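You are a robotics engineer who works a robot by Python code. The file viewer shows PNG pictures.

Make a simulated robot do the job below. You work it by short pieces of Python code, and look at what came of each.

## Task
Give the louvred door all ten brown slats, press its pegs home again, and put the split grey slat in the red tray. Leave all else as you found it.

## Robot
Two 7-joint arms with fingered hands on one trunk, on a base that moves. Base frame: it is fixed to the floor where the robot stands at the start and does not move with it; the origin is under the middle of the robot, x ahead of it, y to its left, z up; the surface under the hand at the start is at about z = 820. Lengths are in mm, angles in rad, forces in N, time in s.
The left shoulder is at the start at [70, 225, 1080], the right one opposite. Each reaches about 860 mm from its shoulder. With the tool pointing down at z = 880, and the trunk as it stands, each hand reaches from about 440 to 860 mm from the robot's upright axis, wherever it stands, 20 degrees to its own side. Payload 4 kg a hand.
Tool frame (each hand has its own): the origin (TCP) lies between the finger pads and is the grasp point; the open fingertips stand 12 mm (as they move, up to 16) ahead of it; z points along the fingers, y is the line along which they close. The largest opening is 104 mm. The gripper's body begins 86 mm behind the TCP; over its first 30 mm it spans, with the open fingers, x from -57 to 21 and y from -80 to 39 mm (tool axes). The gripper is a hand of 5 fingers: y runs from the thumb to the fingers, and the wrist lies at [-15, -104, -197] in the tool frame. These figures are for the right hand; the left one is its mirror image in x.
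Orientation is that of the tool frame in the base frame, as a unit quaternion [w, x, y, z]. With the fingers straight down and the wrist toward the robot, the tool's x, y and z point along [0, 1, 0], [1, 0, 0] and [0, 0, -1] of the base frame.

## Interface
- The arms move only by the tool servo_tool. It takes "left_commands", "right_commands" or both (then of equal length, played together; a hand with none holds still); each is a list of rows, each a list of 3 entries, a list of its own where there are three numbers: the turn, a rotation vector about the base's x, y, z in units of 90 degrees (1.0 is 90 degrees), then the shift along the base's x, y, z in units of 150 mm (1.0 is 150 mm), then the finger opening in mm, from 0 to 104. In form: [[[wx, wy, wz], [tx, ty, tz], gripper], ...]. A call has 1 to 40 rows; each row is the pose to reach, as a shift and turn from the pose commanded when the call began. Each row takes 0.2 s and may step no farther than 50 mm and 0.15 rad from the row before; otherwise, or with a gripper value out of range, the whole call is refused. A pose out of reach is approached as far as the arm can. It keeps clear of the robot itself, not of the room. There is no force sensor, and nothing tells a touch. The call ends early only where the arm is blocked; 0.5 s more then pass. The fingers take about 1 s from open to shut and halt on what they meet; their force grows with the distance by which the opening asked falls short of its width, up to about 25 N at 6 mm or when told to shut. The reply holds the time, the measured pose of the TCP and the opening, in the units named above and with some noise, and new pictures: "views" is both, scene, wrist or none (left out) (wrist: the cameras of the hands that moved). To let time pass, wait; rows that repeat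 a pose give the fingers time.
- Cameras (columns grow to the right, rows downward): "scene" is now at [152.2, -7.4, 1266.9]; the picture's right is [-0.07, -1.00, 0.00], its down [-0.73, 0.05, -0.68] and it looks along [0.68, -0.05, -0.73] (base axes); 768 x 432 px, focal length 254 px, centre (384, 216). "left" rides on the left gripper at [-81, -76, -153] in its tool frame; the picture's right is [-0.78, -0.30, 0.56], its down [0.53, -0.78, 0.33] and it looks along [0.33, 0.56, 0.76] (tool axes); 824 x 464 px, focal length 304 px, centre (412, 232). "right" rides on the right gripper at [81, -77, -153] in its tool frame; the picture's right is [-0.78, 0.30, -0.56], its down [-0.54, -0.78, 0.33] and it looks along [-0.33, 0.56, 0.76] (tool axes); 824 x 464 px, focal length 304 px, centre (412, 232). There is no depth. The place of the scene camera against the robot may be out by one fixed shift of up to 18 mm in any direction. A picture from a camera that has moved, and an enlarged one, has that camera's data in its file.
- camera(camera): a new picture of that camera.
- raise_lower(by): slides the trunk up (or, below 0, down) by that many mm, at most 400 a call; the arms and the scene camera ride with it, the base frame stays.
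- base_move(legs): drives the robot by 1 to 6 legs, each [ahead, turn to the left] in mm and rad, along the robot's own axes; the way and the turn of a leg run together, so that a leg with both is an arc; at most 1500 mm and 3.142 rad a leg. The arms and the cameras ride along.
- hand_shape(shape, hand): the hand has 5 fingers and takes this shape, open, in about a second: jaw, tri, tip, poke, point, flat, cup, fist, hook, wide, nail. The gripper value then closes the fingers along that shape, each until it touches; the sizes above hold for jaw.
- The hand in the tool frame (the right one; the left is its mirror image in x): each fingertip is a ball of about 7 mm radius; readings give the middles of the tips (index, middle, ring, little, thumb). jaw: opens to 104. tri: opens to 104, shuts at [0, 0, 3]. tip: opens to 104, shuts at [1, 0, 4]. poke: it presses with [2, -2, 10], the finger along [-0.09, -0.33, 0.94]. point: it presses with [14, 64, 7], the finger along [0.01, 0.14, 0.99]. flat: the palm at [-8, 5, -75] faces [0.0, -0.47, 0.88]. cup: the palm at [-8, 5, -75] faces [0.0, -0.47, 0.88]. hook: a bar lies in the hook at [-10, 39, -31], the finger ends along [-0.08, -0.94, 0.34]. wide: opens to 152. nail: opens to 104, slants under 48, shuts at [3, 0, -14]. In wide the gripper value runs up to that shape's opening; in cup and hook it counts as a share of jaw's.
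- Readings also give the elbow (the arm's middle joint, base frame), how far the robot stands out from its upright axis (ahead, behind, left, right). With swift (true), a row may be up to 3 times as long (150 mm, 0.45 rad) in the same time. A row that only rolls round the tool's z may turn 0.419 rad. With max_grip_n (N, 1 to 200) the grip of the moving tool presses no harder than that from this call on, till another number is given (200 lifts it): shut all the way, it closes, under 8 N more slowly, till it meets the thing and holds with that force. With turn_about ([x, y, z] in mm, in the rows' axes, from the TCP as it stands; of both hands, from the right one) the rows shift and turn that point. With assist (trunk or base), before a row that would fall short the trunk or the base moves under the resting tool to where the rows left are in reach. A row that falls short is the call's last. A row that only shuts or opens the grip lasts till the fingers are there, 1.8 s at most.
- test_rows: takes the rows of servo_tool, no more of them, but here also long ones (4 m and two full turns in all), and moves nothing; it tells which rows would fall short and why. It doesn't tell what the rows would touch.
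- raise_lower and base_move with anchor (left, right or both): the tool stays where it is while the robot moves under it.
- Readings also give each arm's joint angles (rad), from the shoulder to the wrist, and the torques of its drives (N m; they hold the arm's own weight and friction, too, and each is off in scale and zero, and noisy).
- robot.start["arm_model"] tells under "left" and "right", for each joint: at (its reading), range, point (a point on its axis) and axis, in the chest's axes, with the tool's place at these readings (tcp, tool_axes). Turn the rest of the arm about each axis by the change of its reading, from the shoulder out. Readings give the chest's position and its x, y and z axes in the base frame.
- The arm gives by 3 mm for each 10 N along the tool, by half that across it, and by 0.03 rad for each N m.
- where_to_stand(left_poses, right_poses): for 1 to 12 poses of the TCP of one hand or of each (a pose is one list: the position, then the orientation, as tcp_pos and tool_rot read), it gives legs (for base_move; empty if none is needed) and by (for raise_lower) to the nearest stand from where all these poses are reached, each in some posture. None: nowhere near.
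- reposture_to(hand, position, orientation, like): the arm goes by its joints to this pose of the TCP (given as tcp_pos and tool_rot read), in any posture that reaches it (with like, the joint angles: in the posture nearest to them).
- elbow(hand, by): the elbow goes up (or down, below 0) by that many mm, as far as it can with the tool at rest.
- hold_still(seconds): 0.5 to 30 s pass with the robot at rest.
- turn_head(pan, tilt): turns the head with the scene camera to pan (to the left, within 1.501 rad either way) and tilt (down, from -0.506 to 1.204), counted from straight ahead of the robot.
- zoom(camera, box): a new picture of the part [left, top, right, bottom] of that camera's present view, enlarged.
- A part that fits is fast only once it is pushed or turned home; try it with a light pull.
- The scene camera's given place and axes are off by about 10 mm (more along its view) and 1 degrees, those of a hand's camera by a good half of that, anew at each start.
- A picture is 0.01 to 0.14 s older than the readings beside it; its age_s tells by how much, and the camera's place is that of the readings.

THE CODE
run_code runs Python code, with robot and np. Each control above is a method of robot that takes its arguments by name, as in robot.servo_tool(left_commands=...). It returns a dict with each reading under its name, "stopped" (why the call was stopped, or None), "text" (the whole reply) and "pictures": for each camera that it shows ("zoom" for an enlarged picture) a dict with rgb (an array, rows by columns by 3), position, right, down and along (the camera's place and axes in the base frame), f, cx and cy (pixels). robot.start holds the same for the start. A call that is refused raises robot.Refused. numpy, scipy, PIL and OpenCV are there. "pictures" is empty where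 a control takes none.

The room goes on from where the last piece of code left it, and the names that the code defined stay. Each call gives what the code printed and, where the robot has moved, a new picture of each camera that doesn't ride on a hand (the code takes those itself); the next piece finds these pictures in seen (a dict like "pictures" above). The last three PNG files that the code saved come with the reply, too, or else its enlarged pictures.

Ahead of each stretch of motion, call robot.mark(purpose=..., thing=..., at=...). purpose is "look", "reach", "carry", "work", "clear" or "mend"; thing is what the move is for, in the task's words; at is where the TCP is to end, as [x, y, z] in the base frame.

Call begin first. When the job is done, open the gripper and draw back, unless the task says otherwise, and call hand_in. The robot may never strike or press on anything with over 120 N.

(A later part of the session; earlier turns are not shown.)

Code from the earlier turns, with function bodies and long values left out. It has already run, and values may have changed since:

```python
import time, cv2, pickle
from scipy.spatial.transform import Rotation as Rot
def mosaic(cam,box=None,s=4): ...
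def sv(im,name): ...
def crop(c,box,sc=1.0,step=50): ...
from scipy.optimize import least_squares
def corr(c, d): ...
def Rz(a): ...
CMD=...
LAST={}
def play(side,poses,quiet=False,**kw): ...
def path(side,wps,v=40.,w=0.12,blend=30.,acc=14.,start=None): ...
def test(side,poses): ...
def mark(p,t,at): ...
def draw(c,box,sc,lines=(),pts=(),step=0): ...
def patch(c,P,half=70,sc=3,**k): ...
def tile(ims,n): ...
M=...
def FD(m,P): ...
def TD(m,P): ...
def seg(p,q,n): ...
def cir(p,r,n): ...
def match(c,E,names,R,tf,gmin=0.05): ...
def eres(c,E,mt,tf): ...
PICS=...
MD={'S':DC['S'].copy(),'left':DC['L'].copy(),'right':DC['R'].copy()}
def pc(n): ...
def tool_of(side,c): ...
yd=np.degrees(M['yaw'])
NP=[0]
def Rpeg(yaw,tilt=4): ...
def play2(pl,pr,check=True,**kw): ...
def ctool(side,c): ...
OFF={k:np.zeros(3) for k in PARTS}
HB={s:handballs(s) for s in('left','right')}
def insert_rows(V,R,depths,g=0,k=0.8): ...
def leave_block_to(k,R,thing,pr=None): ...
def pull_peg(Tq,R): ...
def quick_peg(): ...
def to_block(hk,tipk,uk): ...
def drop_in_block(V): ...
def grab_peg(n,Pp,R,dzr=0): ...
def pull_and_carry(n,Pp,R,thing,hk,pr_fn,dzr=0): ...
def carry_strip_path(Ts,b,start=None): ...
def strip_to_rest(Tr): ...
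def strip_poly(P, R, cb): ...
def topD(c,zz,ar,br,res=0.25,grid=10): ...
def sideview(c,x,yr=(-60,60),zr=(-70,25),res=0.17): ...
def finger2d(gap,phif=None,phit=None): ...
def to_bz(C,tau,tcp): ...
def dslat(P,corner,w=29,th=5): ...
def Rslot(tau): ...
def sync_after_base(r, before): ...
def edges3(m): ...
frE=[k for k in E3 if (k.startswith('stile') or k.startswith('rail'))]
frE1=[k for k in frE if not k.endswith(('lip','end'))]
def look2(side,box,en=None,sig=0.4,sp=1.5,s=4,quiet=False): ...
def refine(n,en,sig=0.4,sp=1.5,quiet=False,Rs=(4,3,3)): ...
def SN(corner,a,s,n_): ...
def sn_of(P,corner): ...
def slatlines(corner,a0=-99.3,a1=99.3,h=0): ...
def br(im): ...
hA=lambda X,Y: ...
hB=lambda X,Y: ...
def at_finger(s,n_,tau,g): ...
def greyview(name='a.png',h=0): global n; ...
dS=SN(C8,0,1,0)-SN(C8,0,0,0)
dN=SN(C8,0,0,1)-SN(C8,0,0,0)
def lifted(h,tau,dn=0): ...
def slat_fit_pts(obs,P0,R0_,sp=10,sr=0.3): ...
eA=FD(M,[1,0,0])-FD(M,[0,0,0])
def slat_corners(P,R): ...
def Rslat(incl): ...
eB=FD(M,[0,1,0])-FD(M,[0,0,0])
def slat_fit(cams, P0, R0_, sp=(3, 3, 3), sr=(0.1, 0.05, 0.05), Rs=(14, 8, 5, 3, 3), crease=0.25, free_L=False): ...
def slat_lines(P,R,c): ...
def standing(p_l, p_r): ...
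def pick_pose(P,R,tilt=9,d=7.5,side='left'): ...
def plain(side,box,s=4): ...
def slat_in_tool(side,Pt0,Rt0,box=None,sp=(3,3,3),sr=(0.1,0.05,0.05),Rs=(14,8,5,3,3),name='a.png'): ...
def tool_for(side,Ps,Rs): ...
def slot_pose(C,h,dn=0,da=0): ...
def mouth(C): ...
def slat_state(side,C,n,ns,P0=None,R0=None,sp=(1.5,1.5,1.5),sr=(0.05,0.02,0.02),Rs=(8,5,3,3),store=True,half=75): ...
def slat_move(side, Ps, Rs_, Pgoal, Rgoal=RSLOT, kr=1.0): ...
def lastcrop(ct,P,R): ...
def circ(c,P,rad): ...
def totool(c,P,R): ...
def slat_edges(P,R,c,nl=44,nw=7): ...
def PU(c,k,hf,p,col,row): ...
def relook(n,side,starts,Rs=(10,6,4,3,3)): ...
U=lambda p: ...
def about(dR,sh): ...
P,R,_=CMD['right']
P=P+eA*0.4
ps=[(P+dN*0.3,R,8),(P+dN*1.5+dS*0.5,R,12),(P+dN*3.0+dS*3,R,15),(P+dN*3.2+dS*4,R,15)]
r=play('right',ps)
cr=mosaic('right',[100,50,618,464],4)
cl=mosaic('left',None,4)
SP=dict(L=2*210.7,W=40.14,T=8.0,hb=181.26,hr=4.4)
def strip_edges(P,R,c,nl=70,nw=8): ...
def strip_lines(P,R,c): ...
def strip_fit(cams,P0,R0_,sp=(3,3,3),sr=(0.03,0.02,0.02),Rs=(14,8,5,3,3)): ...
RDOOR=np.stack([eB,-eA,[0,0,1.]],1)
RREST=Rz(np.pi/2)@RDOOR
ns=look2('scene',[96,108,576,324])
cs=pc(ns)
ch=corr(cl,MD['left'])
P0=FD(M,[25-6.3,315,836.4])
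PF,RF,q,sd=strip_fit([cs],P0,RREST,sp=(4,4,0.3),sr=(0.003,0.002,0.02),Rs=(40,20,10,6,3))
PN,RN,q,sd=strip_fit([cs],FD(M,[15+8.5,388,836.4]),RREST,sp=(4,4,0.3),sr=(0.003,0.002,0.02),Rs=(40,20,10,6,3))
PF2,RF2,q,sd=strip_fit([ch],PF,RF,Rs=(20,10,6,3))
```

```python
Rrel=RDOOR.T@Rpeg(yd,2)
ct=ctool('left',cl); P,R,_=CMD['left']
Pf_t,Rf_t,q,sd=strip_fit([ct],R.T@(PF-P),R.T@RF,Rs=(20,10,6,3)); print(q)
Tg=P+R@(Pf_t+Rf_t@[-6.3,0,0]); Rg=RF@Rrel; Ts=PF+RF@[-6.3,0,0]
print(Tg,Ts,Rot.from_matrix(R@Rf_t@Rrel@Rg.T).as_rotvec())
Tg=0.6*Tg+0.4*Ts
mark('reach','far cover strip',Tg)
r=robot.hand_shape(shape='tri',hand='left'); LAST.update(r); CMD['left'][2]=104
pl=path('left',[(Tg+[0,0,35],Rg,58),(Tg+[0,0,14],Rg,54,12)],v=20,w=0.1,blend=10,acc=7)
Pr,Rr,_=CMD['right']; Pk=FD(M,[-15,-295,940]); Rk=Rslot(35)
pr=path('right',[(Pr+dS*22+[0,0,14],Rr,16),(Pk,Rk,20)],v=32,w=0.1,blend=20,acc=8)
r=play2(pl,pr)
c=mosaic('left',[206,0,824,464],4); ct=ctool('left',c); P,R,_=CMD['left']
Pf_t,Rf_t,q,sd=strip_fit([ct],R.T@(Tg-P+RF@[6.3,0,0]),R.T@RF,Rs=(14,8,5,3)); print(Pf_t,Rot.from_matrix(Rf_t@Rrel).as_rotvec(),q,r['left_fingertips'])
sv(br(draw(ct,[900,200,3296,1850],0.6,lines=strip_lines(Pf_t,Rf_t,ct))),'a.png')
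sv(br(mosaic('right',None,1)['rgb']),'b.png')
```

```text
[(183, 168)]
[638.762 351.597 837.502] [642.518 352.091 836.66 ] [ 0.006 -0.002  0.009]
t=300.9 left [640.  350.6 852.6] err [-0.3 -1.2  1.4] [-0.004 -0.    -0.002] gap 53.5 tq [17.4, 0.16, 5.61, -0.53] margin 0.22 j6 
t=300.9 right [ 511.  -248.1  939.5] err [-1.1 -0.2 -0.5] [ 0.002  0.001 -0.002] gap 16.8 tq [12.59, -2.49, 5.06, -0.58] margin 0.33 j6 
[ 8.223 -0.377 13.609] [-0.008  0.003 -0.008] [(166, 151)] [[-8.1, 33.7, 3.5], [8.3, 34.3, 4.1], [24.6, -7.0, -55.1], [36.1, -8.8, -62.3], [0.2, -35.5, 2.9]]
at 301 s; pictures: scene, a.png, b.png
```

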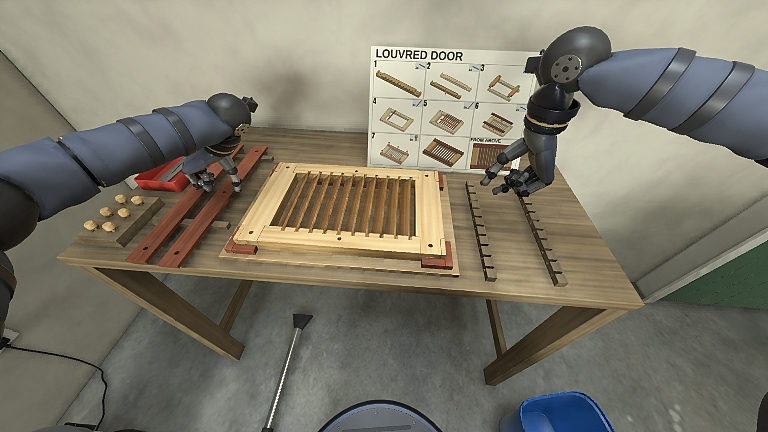

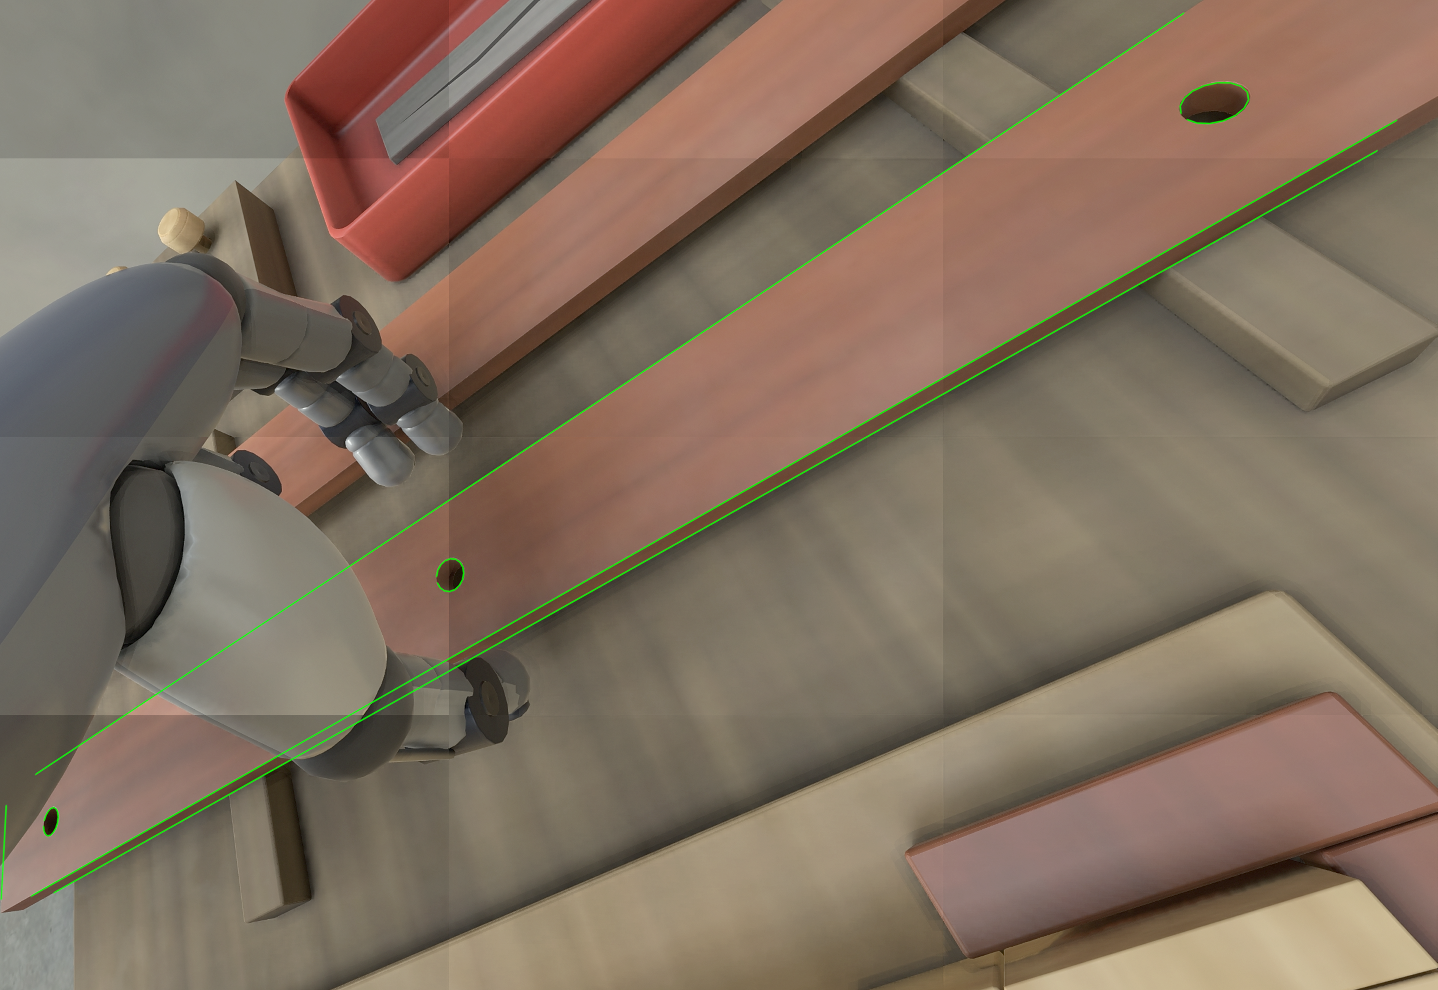

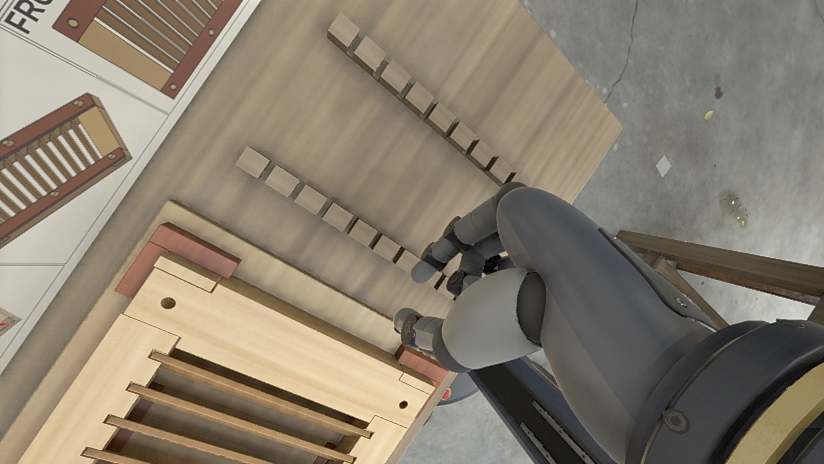

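```python
P,R,_=CMD['left']; Tg=P+R@(Pf_t+Rf_t@[-6.3,0,0.0]); Rg=R@Rot.from_rotvec(Rot.from_matrix(Rf_t@Rrel).as_rotvec()*[0,0.7,0.7]).as_matrix(); print(Tg-P)
mark('reach','far cover strip',Tg)
ps=path('left',[(Tg,Rg,52)],v=10,w=0.1,acc=6)+[(Tg,Rg,40),(Tg,Rg,0),(Tg,Rg,0),(Tg,Rg,0)]
r=play('left',ps,max_grip_n=12); print(r['left_fingertips'])
TF=FD(M,[110.4,-6.3,866])
mark('carry','far cover strip',TF)
r=play('left',path('left',[(Tg+[0,0,22],Rg,0)],v=12,w=0.1,acc=6))
c=mosaic('left',[206,0,824,464],4); ct=ctool('left',c)
Pf_t,Rf_t,q,sd=strip_fit([ct],np.array([6.3,0,0]),Rrel.T,Rs=(30,14,8,5,3)); print(Pf_t,Rot.from_matrix(Rf_t@Rrel).as_rotvec(),q,r['left_fingertips'])
sv(br(draw(ct,[800,0,3296,1850],0.55,lines=strip_lines(Pf_t,Rf_t,ct))),'a.png')
```

```text
[ -1.837   0.472 -13.634]
t=303.4 left [638.8 351.3 839.8] err [ 0.4 -1.   2.3] [-0.004 -0.002 -0.008] gap 34.8 tq [16.98, -0.01, 5.32, -0.37] margin 0.23 j6 
[[-8.0, 24.7, 3.9], [8.6, 25.0, 4.3], [25.1, -6.7, -63.4], [36.4, -6.9, -68.3], [-0.2, -25.6, 3.0]]
t=304.5 left [638.4 351.7 861.4] err [-0.  -0.6  1.9] [-0.003  0.006 -0.006] gap 34.7 tq [17.61, -0.76, 5.84, -0.78] margin 0.20 j6 
[6.197 1.079 1.066] [-0.008 -0.017  0.002] [(142, 122)] [[-8.0, 24.7, 3.9], [8.4, 25.2, 4.4], [24.7, -4.9, -65.6], [36.0, -4.5, -71.1], [-0.2, -25.6, 3.0]]
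at 304 s; pictures: scene, a.png
```

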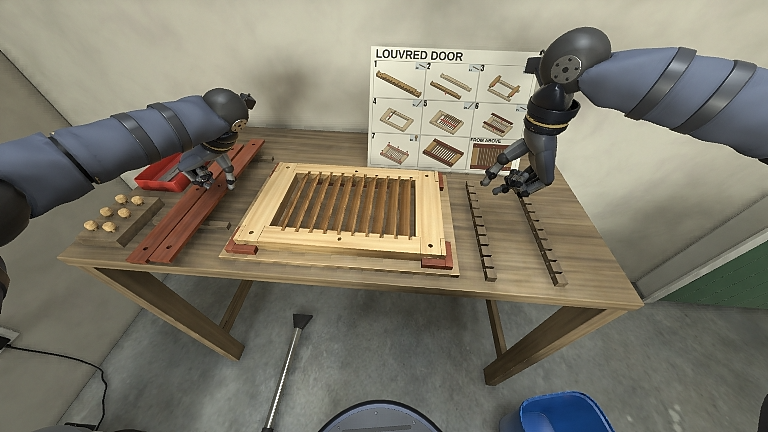

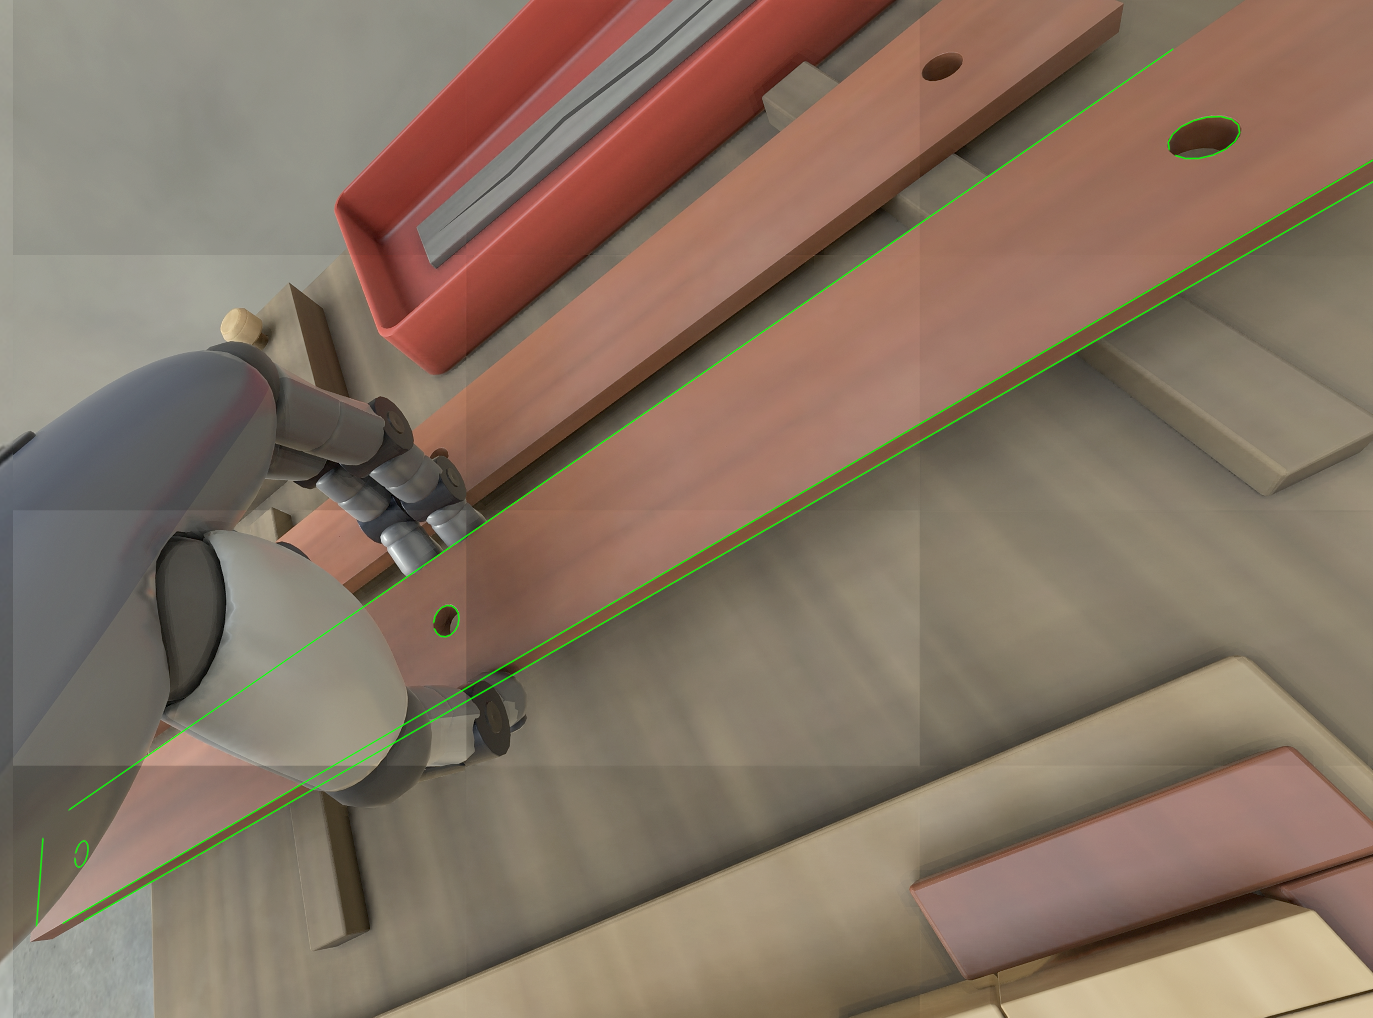

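```python
SS=(Pf_t.copy(),Rf_t.copy())
def tool_for_strip(Ps,Rs): R=Rs@SS[1].T; return Ps-R@SS[0],R
def strip_pts(P,R): 
    Q=np.array([[x,y,-8] for x in np.linspace(-210.7,210.7,15) for y in(-20,20)]); return (Q@SS[1].T+SS[0])@R.T+P
def sweep(ps):
    out=[]
    hb=HB['right']; W=hb[:,:3]@CMD['right'][1].T+CMD['right'][0]
    for p,Rr,g in ps:
        B=strip_pts(p,Rr); K=TD(M,B); m=K[:,1]<5
        sh=(184+(K[m,2]-818)*0.577-K[m,0]).min() if m.any() else 999
        over=(K[:,1]<235)&(abs(K[:,0])<155); dz=K[over,2].min()-858 if over.any() else 999
        blk=(K[:,1]>445)&(K[:,0]<0); bz=K[blk,2].min()-863 if blk.any() else 999
        out.append((round(sh),round(dz),round(bz),round(B[:,0].min()),round((np.linalg.norm(B[:,None]-W[None],axis=2)-hb[:,3]).min())))
    return out
Ph,Rh=tool_for_strip(FD(M,[110.4,0,866+12]),RDOOR)
P,R,_=CMD['left']; Ry=lambda a:Rz(np.radians(a))@Rh
wps=[(P+[-2,-8,28],Ry(88),0),(FD(M,[45,190,905]),Ry(38),0),(FD(M,[85,55,900]),Ry(3),0),(Ph+[0,0,10],Rh,0),(Ph,Rh,0,10)]
ps=path('left',wps,v=32,w=0.1,blend=30,acc=8); print(len(ps),test('left',ps)[:40]); print(sweep(ps))
```

```text
22 every row is in reach
left fingertips at
[(999, 999, 999, 421, 571), (999, 999, 999, 420, 565), (999, 999, 999, 421, 556), (999, 999, 999, 425, 540), (999, 25, 999, 431, 520), (999, 27, 999, 440, 495), (999, 29, 999, 450, 467), (999, 31, 999, 462, 436), (999, 33, 999, 476, 406), (999, 35, 999, 491, 376), (999, 37, 999, 508, 347), (79, 38, 999, 528, 317), (55, 37, 999, 550, 285), (65, 36, 999, 573, 256), (77, 35, 999, 597, 227), (89, 34, 999, 621, 201), (101, 33, 999, 634, 177), (105, 31, 999, 625, 157), (98, 27, 999, 626, 146), (92, 23, 999, 628, 138), (88, 19, 999, 628, 136), (84, 12, 999, 628, 139)]
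at 304 s; pictures: scene
```

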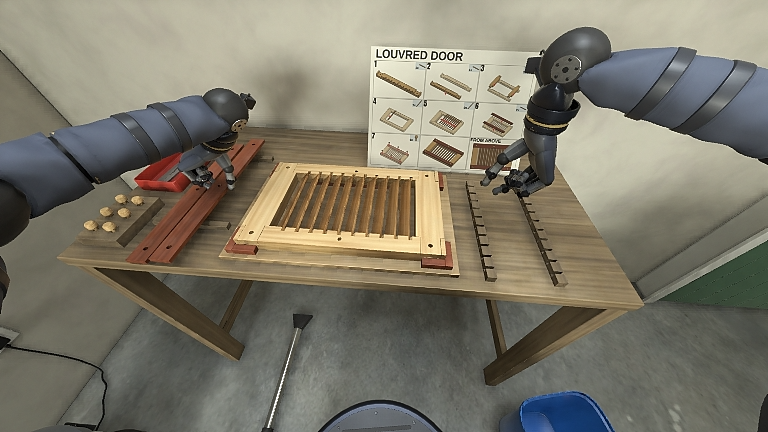

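```python
print(frE,frE1)
nr0=look2('right',[0,116,618,464]); relook(nr0,'right',[PICS[nr0]['d'],PICS['r64']['d'],PICS['r62']['d'],MD['right']+[-2,0,-1,0,0,0]])
mark('carry','far cover strip',Ph-[0,0,12])
r=play('left',ps)
cl=mosaic('left',None,4); sv(br(cv2.resize(cl['rgb'],None,fx=0.42,fy=0.42,interpolation=cv2.INTER_AREA)),'a.png')
cs=mosaic('scene',[192,108,576,324],4); sv(br(crop(cs,[850,520,1900,1150],1.3,0)),'b.png')
cr=mosaic('right',[0,116,618,464],4); sv(br(crop(cr,[0,600,2000,1856],0.65,0)),'c.png')
```

```text
['stileF_o', 'stileF_i', 'stileF_lip', 'stileF_end', 'stileF_hM', 'railL_hF', 'railR_hF', 'stileN_o', 'stileN_i', 'stileN_lip', 'stileN_end', 'stileN_hM', 'railL_hN', 'railR_hN', 'railL_i', 'railL_o', 'railR_i', 'railR_o'] ['stileF_o', 'stileF_i', 'stileF_hM', 'railL_hF', 'railR_hF', 'stileN_o', 'stileN_i', 'stileN_hM', 'railL_hN', 'railR_hN', 'railL_i', 'railL_o', 'railR_i', 'railR_o']
r69 d-md [-3.666 -0.662 -1.066  0.002 -0.002  0.   ] n 132 inl 111 {'railL': [0.0, -0.0, 0.0], 'railR': [-0.4, 0.2, 0.2], 'stileF': [0.3, -0.3, 0.1], 'stileN': [-0.2, -0.0, -0.1]}
   tool [ 514.535 -247.543  939.681] -cmd [ 2.476  0.319 -0.319] [ 0.     0.001 -0.003]
r69 d-md [-4.258 -0.895 -1.222  0.002 -0.001 -0.   ] n 132 inl 111 {'railL': [0.0, 0.0, -0.0], 'railR': [-0.3, 0.2, 0.2], 'stileF': [0.4, -0.3, 0.2], 'stileN': [-0.2, -0.0, -0.1]}
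   tool [ 514.926 -247.544  939.728] -cmd [ 2.867  0.317 -0.272] [ 0.     0.002 -0.002]
t=309.3 left [677.4  21.  879.1] err [1.4 0.6 0.2] [ 0.     0.001 -0.004] gap 34.8 tq [18.46, 0.35, 6.57, -0.94] margin 0.70 j2
at 309 s; pictures: scene, a.png, b.png, c.png
```

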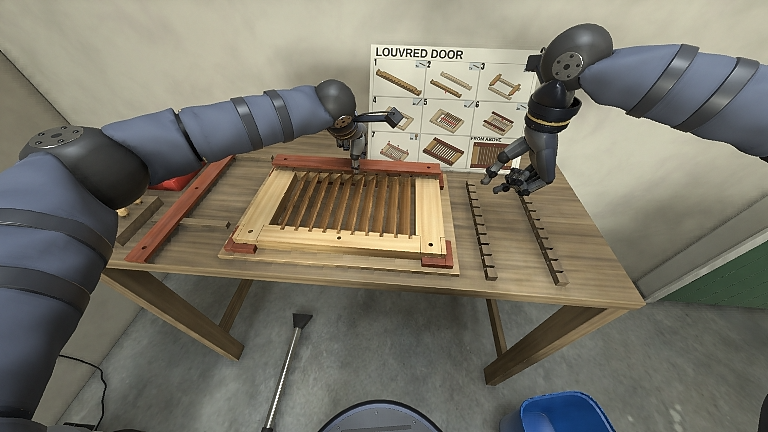

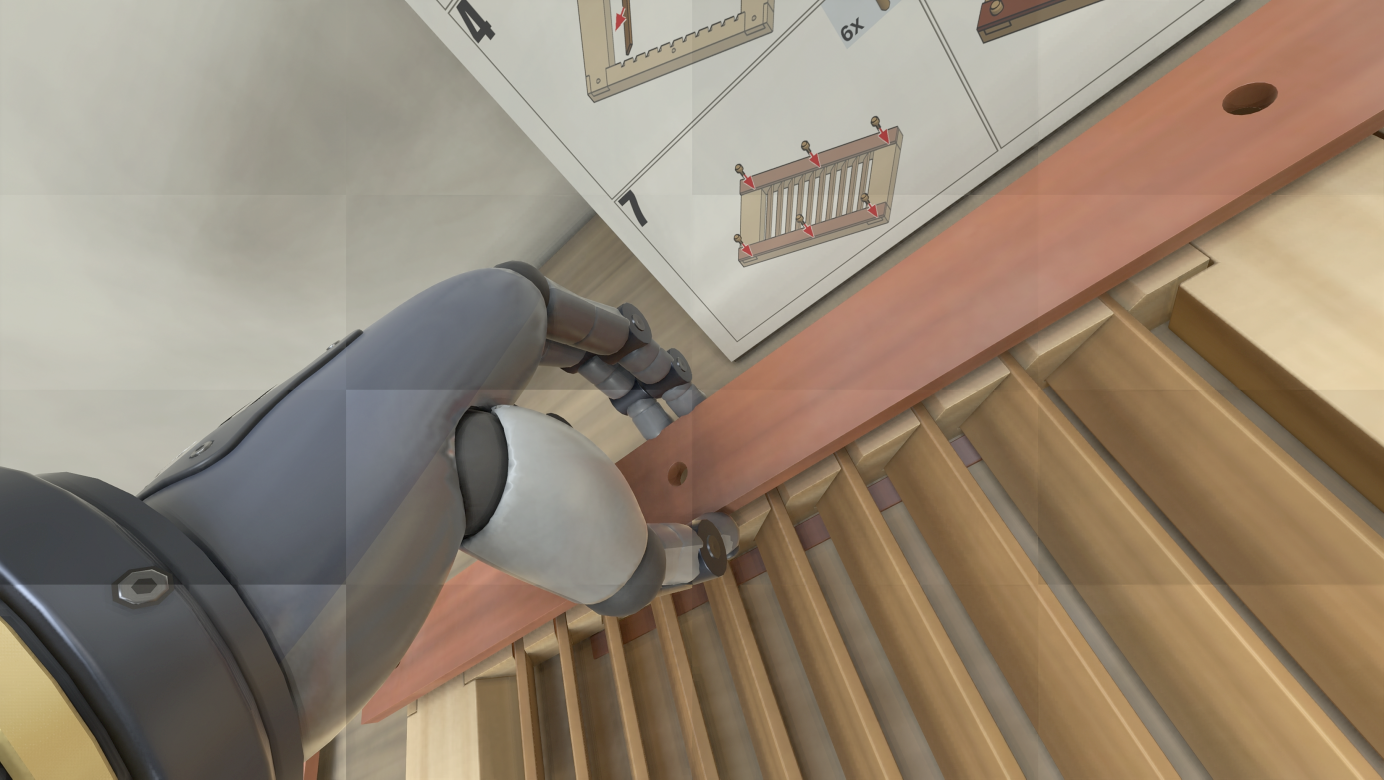

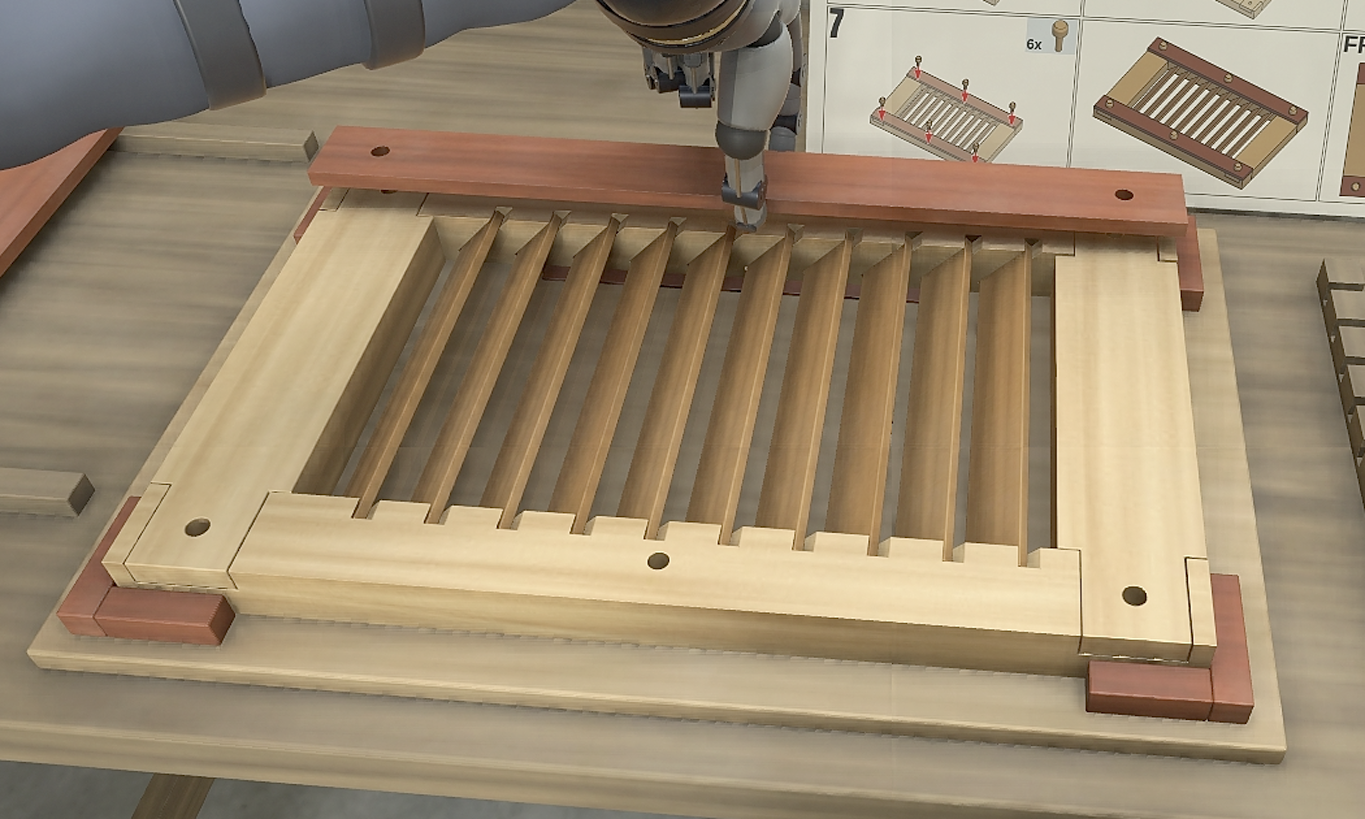

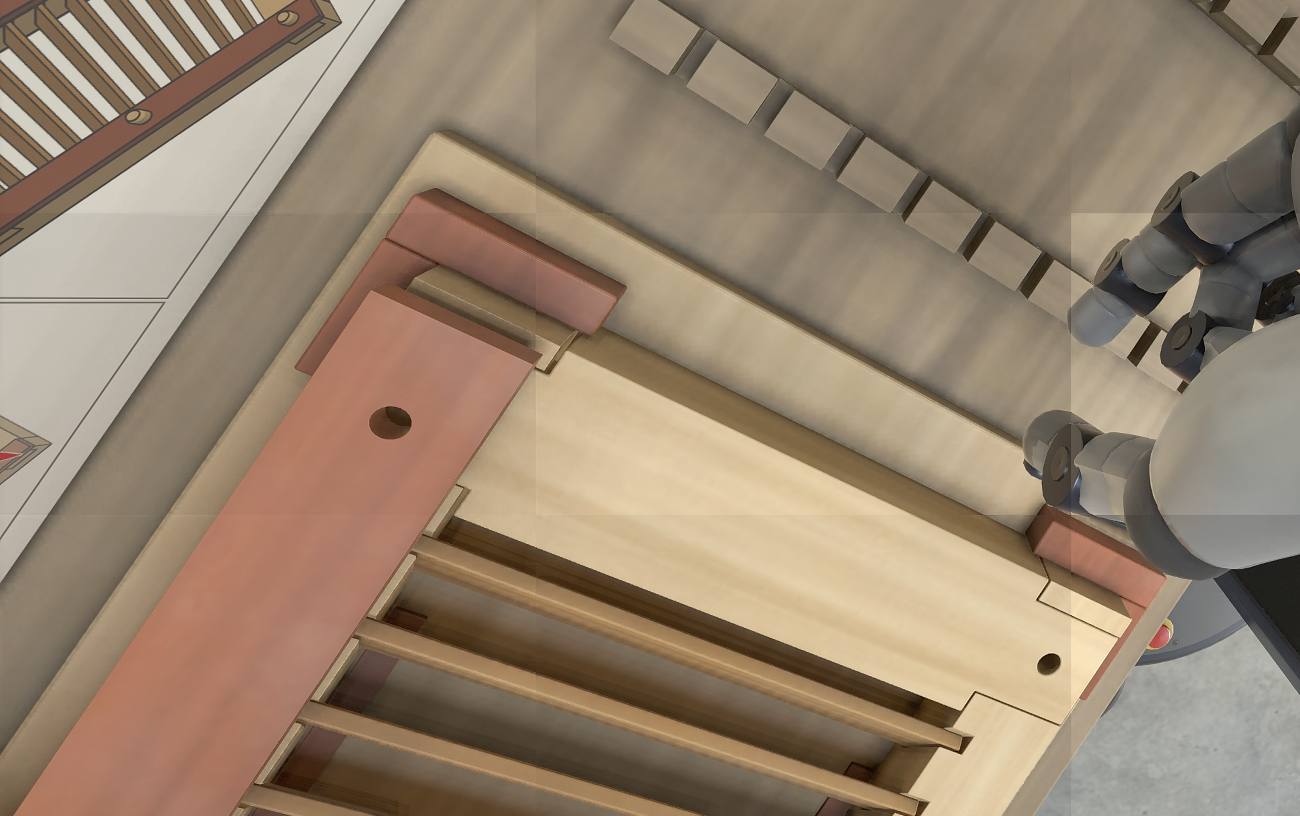

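```python
def look3(side,box,names,prev=None,c=None,Rs=(10,6,4,3,3),sig=0.3,sp=1.5,quiet=False):
    if c is None: c=mosaic(side,box,4)
    if box: c['box']=[v*4 for v in box]
    k='S' if side=='scene' else side; NP[0]+=1; n='%s%d'%(side[0],NP[0]); d=MD[k].copy()
    if prev is not None:   # start from the pose of an earlier picture
        p=pc(prev) if isinstance(prev,str) else prev; R=np.stack([c['right'],c['down'],c['along']],1); U_,_,Vt=np.linalg.svd(R); R=U_@Vt
        d=np.r_[R.T@(p['position']-c['position']),Rot.from_matrix(R.T@np.stack([p['right'],p['down'],p['along']],1)).as_rotvec()]
    PICS[n]=dict(c=c,k=k,d=d,off={}); keep=MD[k].copy()
    if prev is not None: MD[k]=d
    try: refine(n,names,sig=sig,sp=sp,quiet=True,Rs=Rs)
    finally: MD[k]=keep
    p=PICS[n]; e=eres(pc(n),p['E'],p['mt'],lambda P:FD(M,P))
    if k!='S': p['tool']=tool_of(k,pc(n))
    if not quiet: print(n,'dd',np.round(p['d']-d,3),len(e),(abs(e)<1).sum(),{q:np.round(v,1).tolist() for q,v in p['off'].items()},'' if k=='S' else np.round(p['tool'][0]-CMD[k][0],1))
    for m in list(PICS)[:-4]: PICS[m]['c'].pop('fl',None)
    return n
OFF.update(stileF=np.array([0.3,-0.1,0.2]),stileN=np.array([-0.3,-0.05,-0.2]),railL=np.array([0,0.1,-0.1]),railR=np.array([-0.15,0.1,0.1]),stripF=np.zeros(3))
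nF=[e for e in frE if not e.startswith('stileF') and not e.endswith('hF')]
ns=look3('scene',[192,108,576,324],nF,c=cs)
nr=look3('right',[0,116,618,464],nF+['stileF_i'],prev=nr0,c=cr,sp=0.8)
nl=look3('left',None,['stileF_i','stileF_lip','railL_i','railR_i','railL_o'],c=cl)
def strip_report(P,R,row):
    a0=110.36*row+OFF['stileF' if row>0 else 'stileN'][0]; out=[]
    for k in(1,0,-1): out.append(TD(M,P+R@[k*SP['hb'],0,-8])-[a0,k*181.26,858])
    print('holes L,M,R (da,db,dz):',*[np.round(o,2) for o in out],'roll %.3f'%Rot.from_matrix(RDOOR.T@R).as_rotvec()[0])
Pt_,Rt_=PICS[nl]['tool']; P0=Pt_+Rt_@SS[0]; R0=Rt_@SS[1]; strip_report(P0,R0,1)
cL,cS,cR=pc(nl),pc(ns),pc(nr)
for cams in([cS,cR],[cS,cL],[cS,cR,cL]):
    Pp,Rp,q,sd=strip_fit(cams,P0,R0,Rs=(20,10,6,3,3)); print(q); strip_report(Pp,Rp,1)
sv(tile([br(patch(c,Pp+Rp@[k*190,0,0],h,200/h,lines=strip_lines(Pp,Rp,c))) for c,k,h in((cS,1,60),(cS,0,60),(cS,-1,60),(cL,1,100),(cL,-0.9,200),(cR,-1,200))],3),'a.png')
```

```text
s70 dd [-0.492  0.306  0.761  0.001  0.    -0.001] 258 256 {'railL': [-0.0, 0.2, -0.2], 'railR': [-0.1, -0.0, 0.2], 'stileN': [-0.3, -0.0, -0.2]} 
r71 dd [-0.094  0.035  0.459  0.     0.001  0.001] 85 79 {'railL': [-0.0, 0.1, -0.1], 'railR': [-0.2, 0.1, 0.2], 'stileF': [0.3, -0.1, 0.2], 'stileN': [-0.2, -0.1, -0.1]} [ 2.7  0.3 -0.7]
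l72 dd [ 0.993 -1.39  -0.767  0.     0.    -0.001] 47 41 {'railL': [0.0, 0.1, -0.1], 'railR': [-0.2, 0.2, 0.1], 'stileF': [0.3, -0.1, 0.1]} [ 0.5 -0.9  1.3]
holes L,M,R (da,db,dz): [ 1.56 -0.84 13.66] [ 0.41 -0.83 13.3 ] [-0.73 -0.83 12.95] roll 0.000
[(201, 179), (73, 60)]
holes L,M,R (da,db,dz): [-1.46 -2.19 15.27] [ 0.05 -2.18 14.01] [ 1.57 -2.17 12.75] roll 0.008
[(199, 178), (144, 130)]
holes L,M,R (da,db,dz): [-1.54 -1.57 14.89] [-0.02 -1.56 13.92] [ 1.5  -1.55 12.94] roll 0.001
[(201, 180), (73, 54), (144, 118)]
holes L,M,R (da,db,dz): [-1.83 -1.84 15.46] [-0.06 -1.83 14.  ] [ 1.71 -1.82 12.54] roll 0.001
at 309 s; pictures: a.png
```

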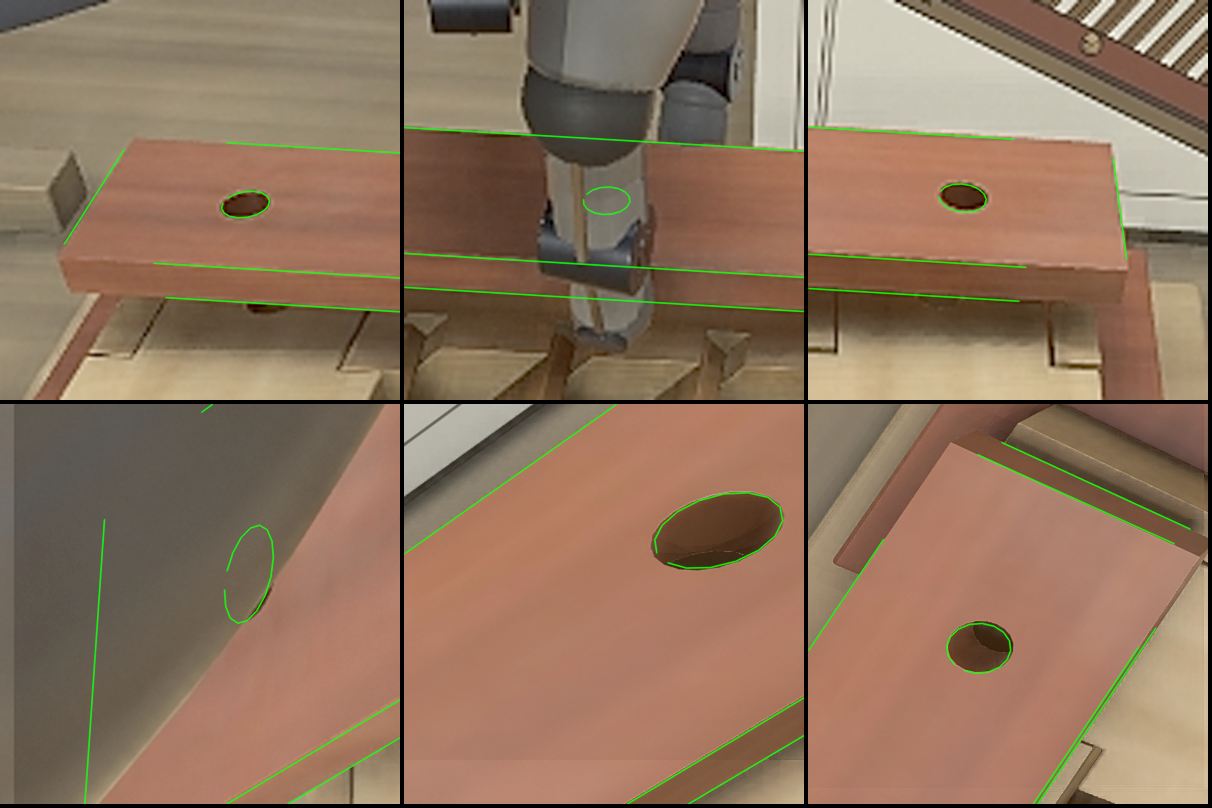

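```python
def strip_move(Pp,Rp,Pg,Rg=RDOOR,kr=(0.5,1,1)):
    P,R,g=CMD['left']; w=Rot.from_matrix(RDOOR.T@Rg@Rp.T@RDOOR).as_rotvec()*kr; dR=Rot.from_rotvec(RDOOR@w).as_matrix(); off=R@SS[0]
    return P+(Pg-Pp)+off-dR@off,dR@R
def strip_look(row,names,Rs=(10,6,3,3),useL=True):
    global nr,ns,nl
    ns=look3('scene',[192,108,576,324],names,quiet=True); nr=look3('right',[0,116,618,464],names+(['stileF_i'] if row>0 else []),prev=nr,sp=0.6)
    P,R,_=CMD['left']; P0=Pp+(P-CM0[0]); R0=R@CM0[1].T@Rp
    P1,R1,q,sd=strip_fit([pc(ns),pc(nr)],P0,R0,Rs=Rs); print(q); strip_report(P1,R1,row)
    return P1,R1
Pp,Rp,q,sd=strip_fit([cS,cR],Pp,Rp,Rs=(3,3)); Pp=Pp+eB*0.25
GF=FD(M,[110.36+0.3,-0.05,866])
CM0=[CMD['left'][0].copy(),CMD['left'][1].copy()]
Pn,Rn=strip_move(Pp,Rp,GF+[0,0,2.5])
r=play('left',path('left',[(Pn,Rn,0)],v=5,w=0.02,acc=3))
Pp,Rp=strip_look(1,nF)
cS,cR=pc(ns),pc(nr); cL=mosaic('left',[412,0,824,348],4)
sv(tile([br(patch(c,Pp+Rp@[k*190,0,0],h,300/h,lines=[])) for c,k,h in((cS,1,60),(cS,-1,60),(cR,-1,200),(corr(cL,PICS[nl]['d']),-0.9,250))],2),'a.png')
```

```text
t=310.4 left [676.7  20.7 868. ] err [ 0.6 -1.7  0.6] [ 0.001  0.003 -0.004] gap 34.8 tq [18.46, -0.79, 6.53, -0.65] margin 0.71 j2 
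r74 dd [-0.032  0.248  0.338 -0.     0.    -0.001] 85 78 {'railL': [-0.0, 0.1, -0.1], 'railR': [-0.3, 0.0, 0.2], 'stileF': [0.5, -0.1, 0.3], 'stileN': [-0.3, -0.0, -0.2]} [ 2.4  0.6 -1. ]
[(202, 124), (77, 67)]
holes L,M,R (da,db,dz): [-0.14 -0.57  1.64] [ 0.02 -0.57  1.86] [ 0.19 -0.57  2.08] roll -0.012
at 310 s; pictures: scene, a.png
```

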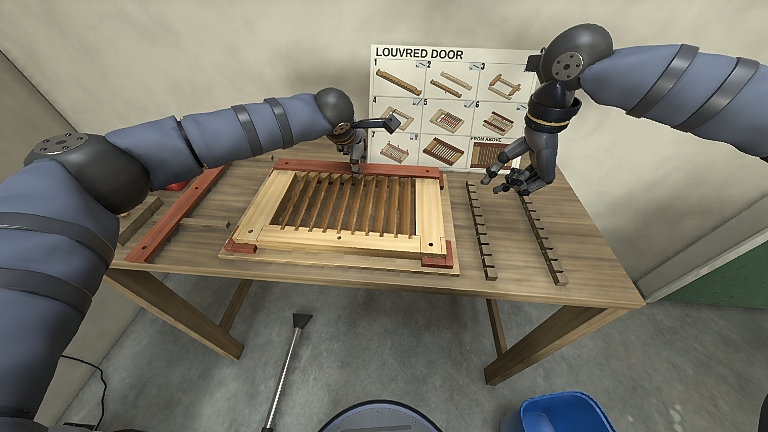

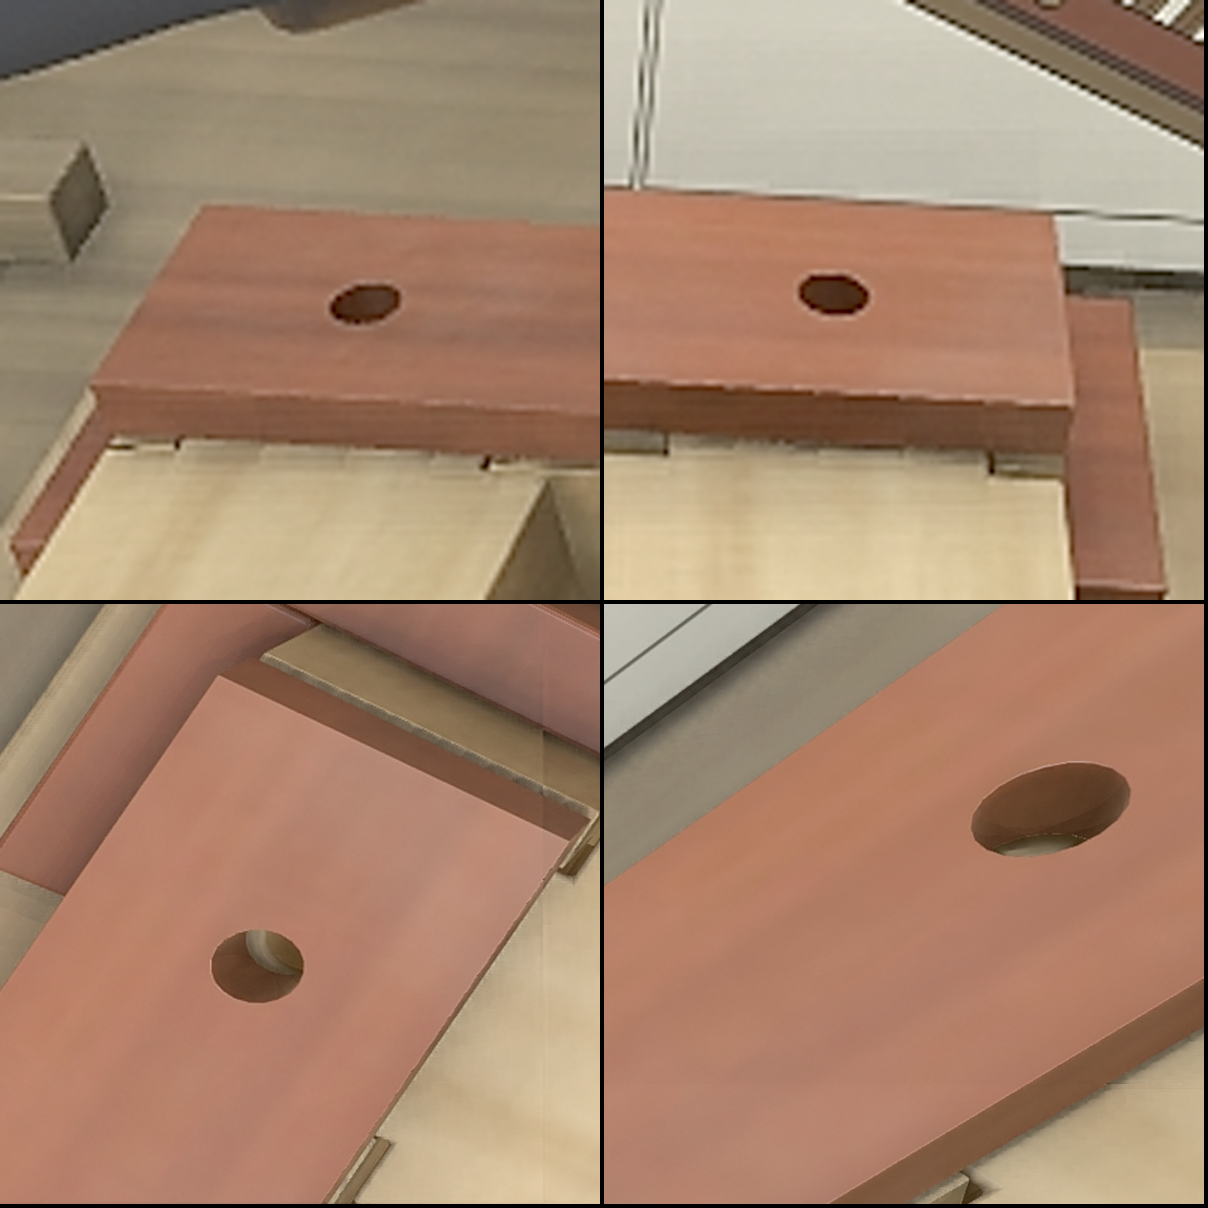

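```python
CM0=[CMD['left'][0].copy(),CMD['left'][1].copy()]
P,R,_=CMD['left']; Pn=P+eB*0.45+[0,0,-2.6]
ps=[(P+eB*0.45+[0,0,-1.0],R,0),(Pn,R,0),(Pn,R,0)]
r=play('left',ps)
Pp,Rp=strip_look(1,nF)
```

```text
t=311.0 left [676.3  23.  868. ] err [0.1 0.2 3.2] [-0.001  0.002 -0.004] gap 34.8 tq [17.63, -0.4, 6.18, 0.06] margin 0.71 j2 
r76 dd [ 0.092 -0.016  0.175 -0.     0.    -0.   ] 85 78 {'railL': [0.0, 0.1, -0.1], 'railR': [-0.3, 0.1, 0.2], 'stileF': [0.5, -0.1, 0.3], 'stileN': [-0.3, -0.0, -0.2]} [ 2.3  0.6 -1.1]
[(202, 172), (77, 58)]
holes L,M,R (da,db,dz): [-0.5   0.35  1.01] [-0.46  0.35  0.8 ] [-0.41  0.35  0.59] roll 0.000
at 311 s; pictures: scene, 1521_zoom.png, 1522_zoom.png, 1523_zoom.png
```

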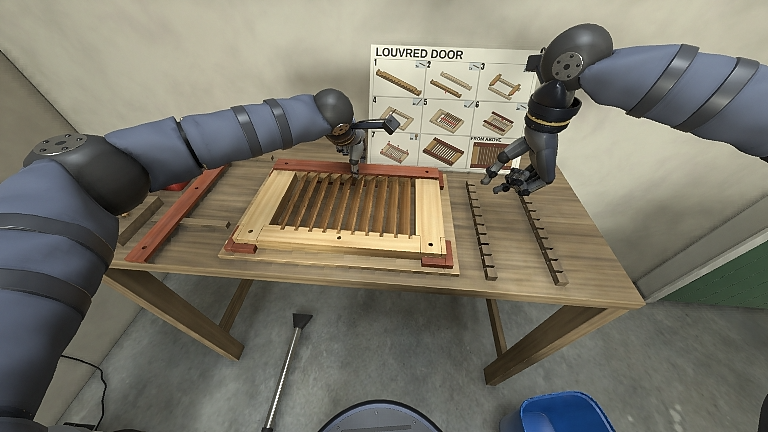

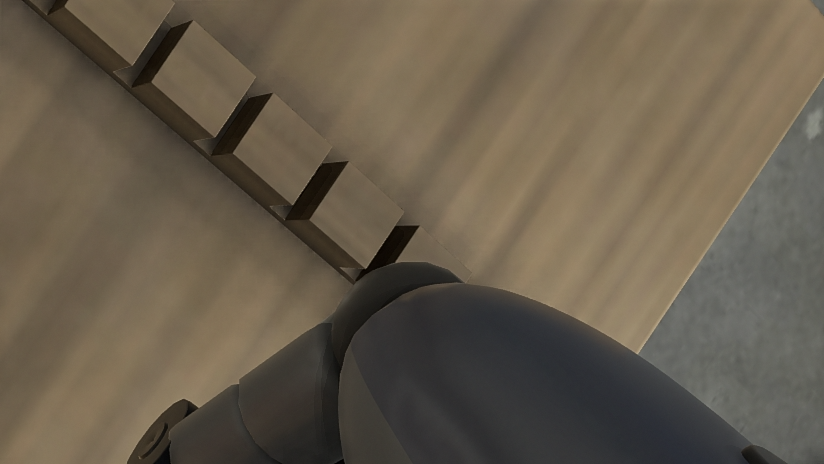

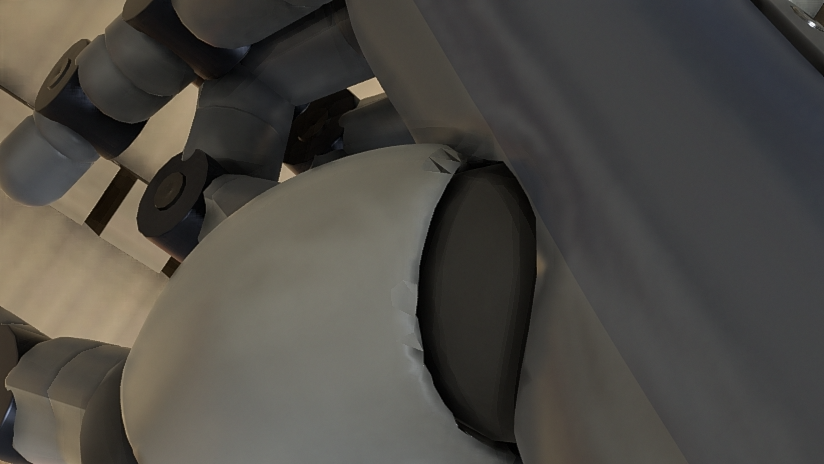

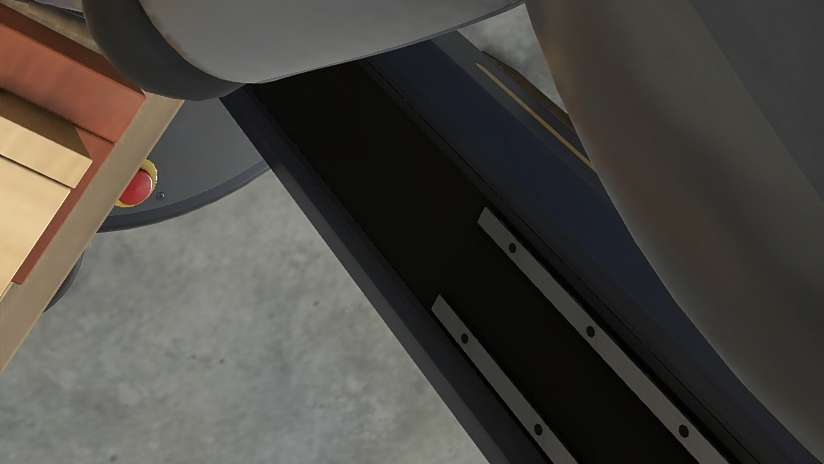

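```python
CM0=[CMD['left'][0].copy(),CMD['left'][1].copy()]
P,R,_=CMD['left']; mark('clear','far cover strip',P+[0,0,2])
r=play('left',[(P,R,38),(P+[0,0,0.5],R,46),(P+[0,0,2],R,54)])
CM0=[CMD['left'][0].copy(),CMD['left'][1].copy()]
Pp,Rp=strip_look(1,nF)
P1,R1,q,sd=strip_fit([pc(ns)],GF+[0,0,0.2],RDOOR,sp=(2,2,0.05),sr=(0.001,0.0005,0.02),Rs=(6,3,3)); print(q); strip_report(P1,R1,1)
cS,cR=pc(ns),pc(nr); cL=mosaic('left',[412,0,824,348],4)
sv(tile([br(patch(c,Pp+Rp@[k*190,0,0],h,300/h,lines=[])) for c,k,h in((cS,1,60),(cS,-1,60),(cR,-1,200),(corr(cL,PICS[nl]['d']),-0.9,250))],2),'a.png')
```

```text
t=312.5 left [676.6  23.1 868. ] err [0.4 0.3 1.2] [ 0.002  0.004 -0.004] gap 52.4 tq [18.74, -0.45, 6.45, -0.46] margin 0.71 j2 
r78 dd [ 0.002 -0.186 -0.129 -0.    -0.     0.001] 85 77 {'railL': [0.0, 0.1, -0.1], 'railR': [-0.2, 0.1, 0.2], 'stileF': [0.2, -0.1, 0.1], 'stileN': [-0.2, -0.1, -0.1]} [ 2.5  0.4 -1. ]
[(200, 175), (77, 46)]
holes L,M,R (da,db,dz): [-0.67  0.3   0.66] [-0.66  0.3   0.49] [-0.64  0.3   0.33] roll -0.003
[(202, 174)]
holes L,M,R (da,db,dz): [-0.34  0.67  0.22] [-0.18  0.67  0.21] [-0.02  0.67  0.19] roll -0.000
at 313 s; pictures: scene, a.png
```

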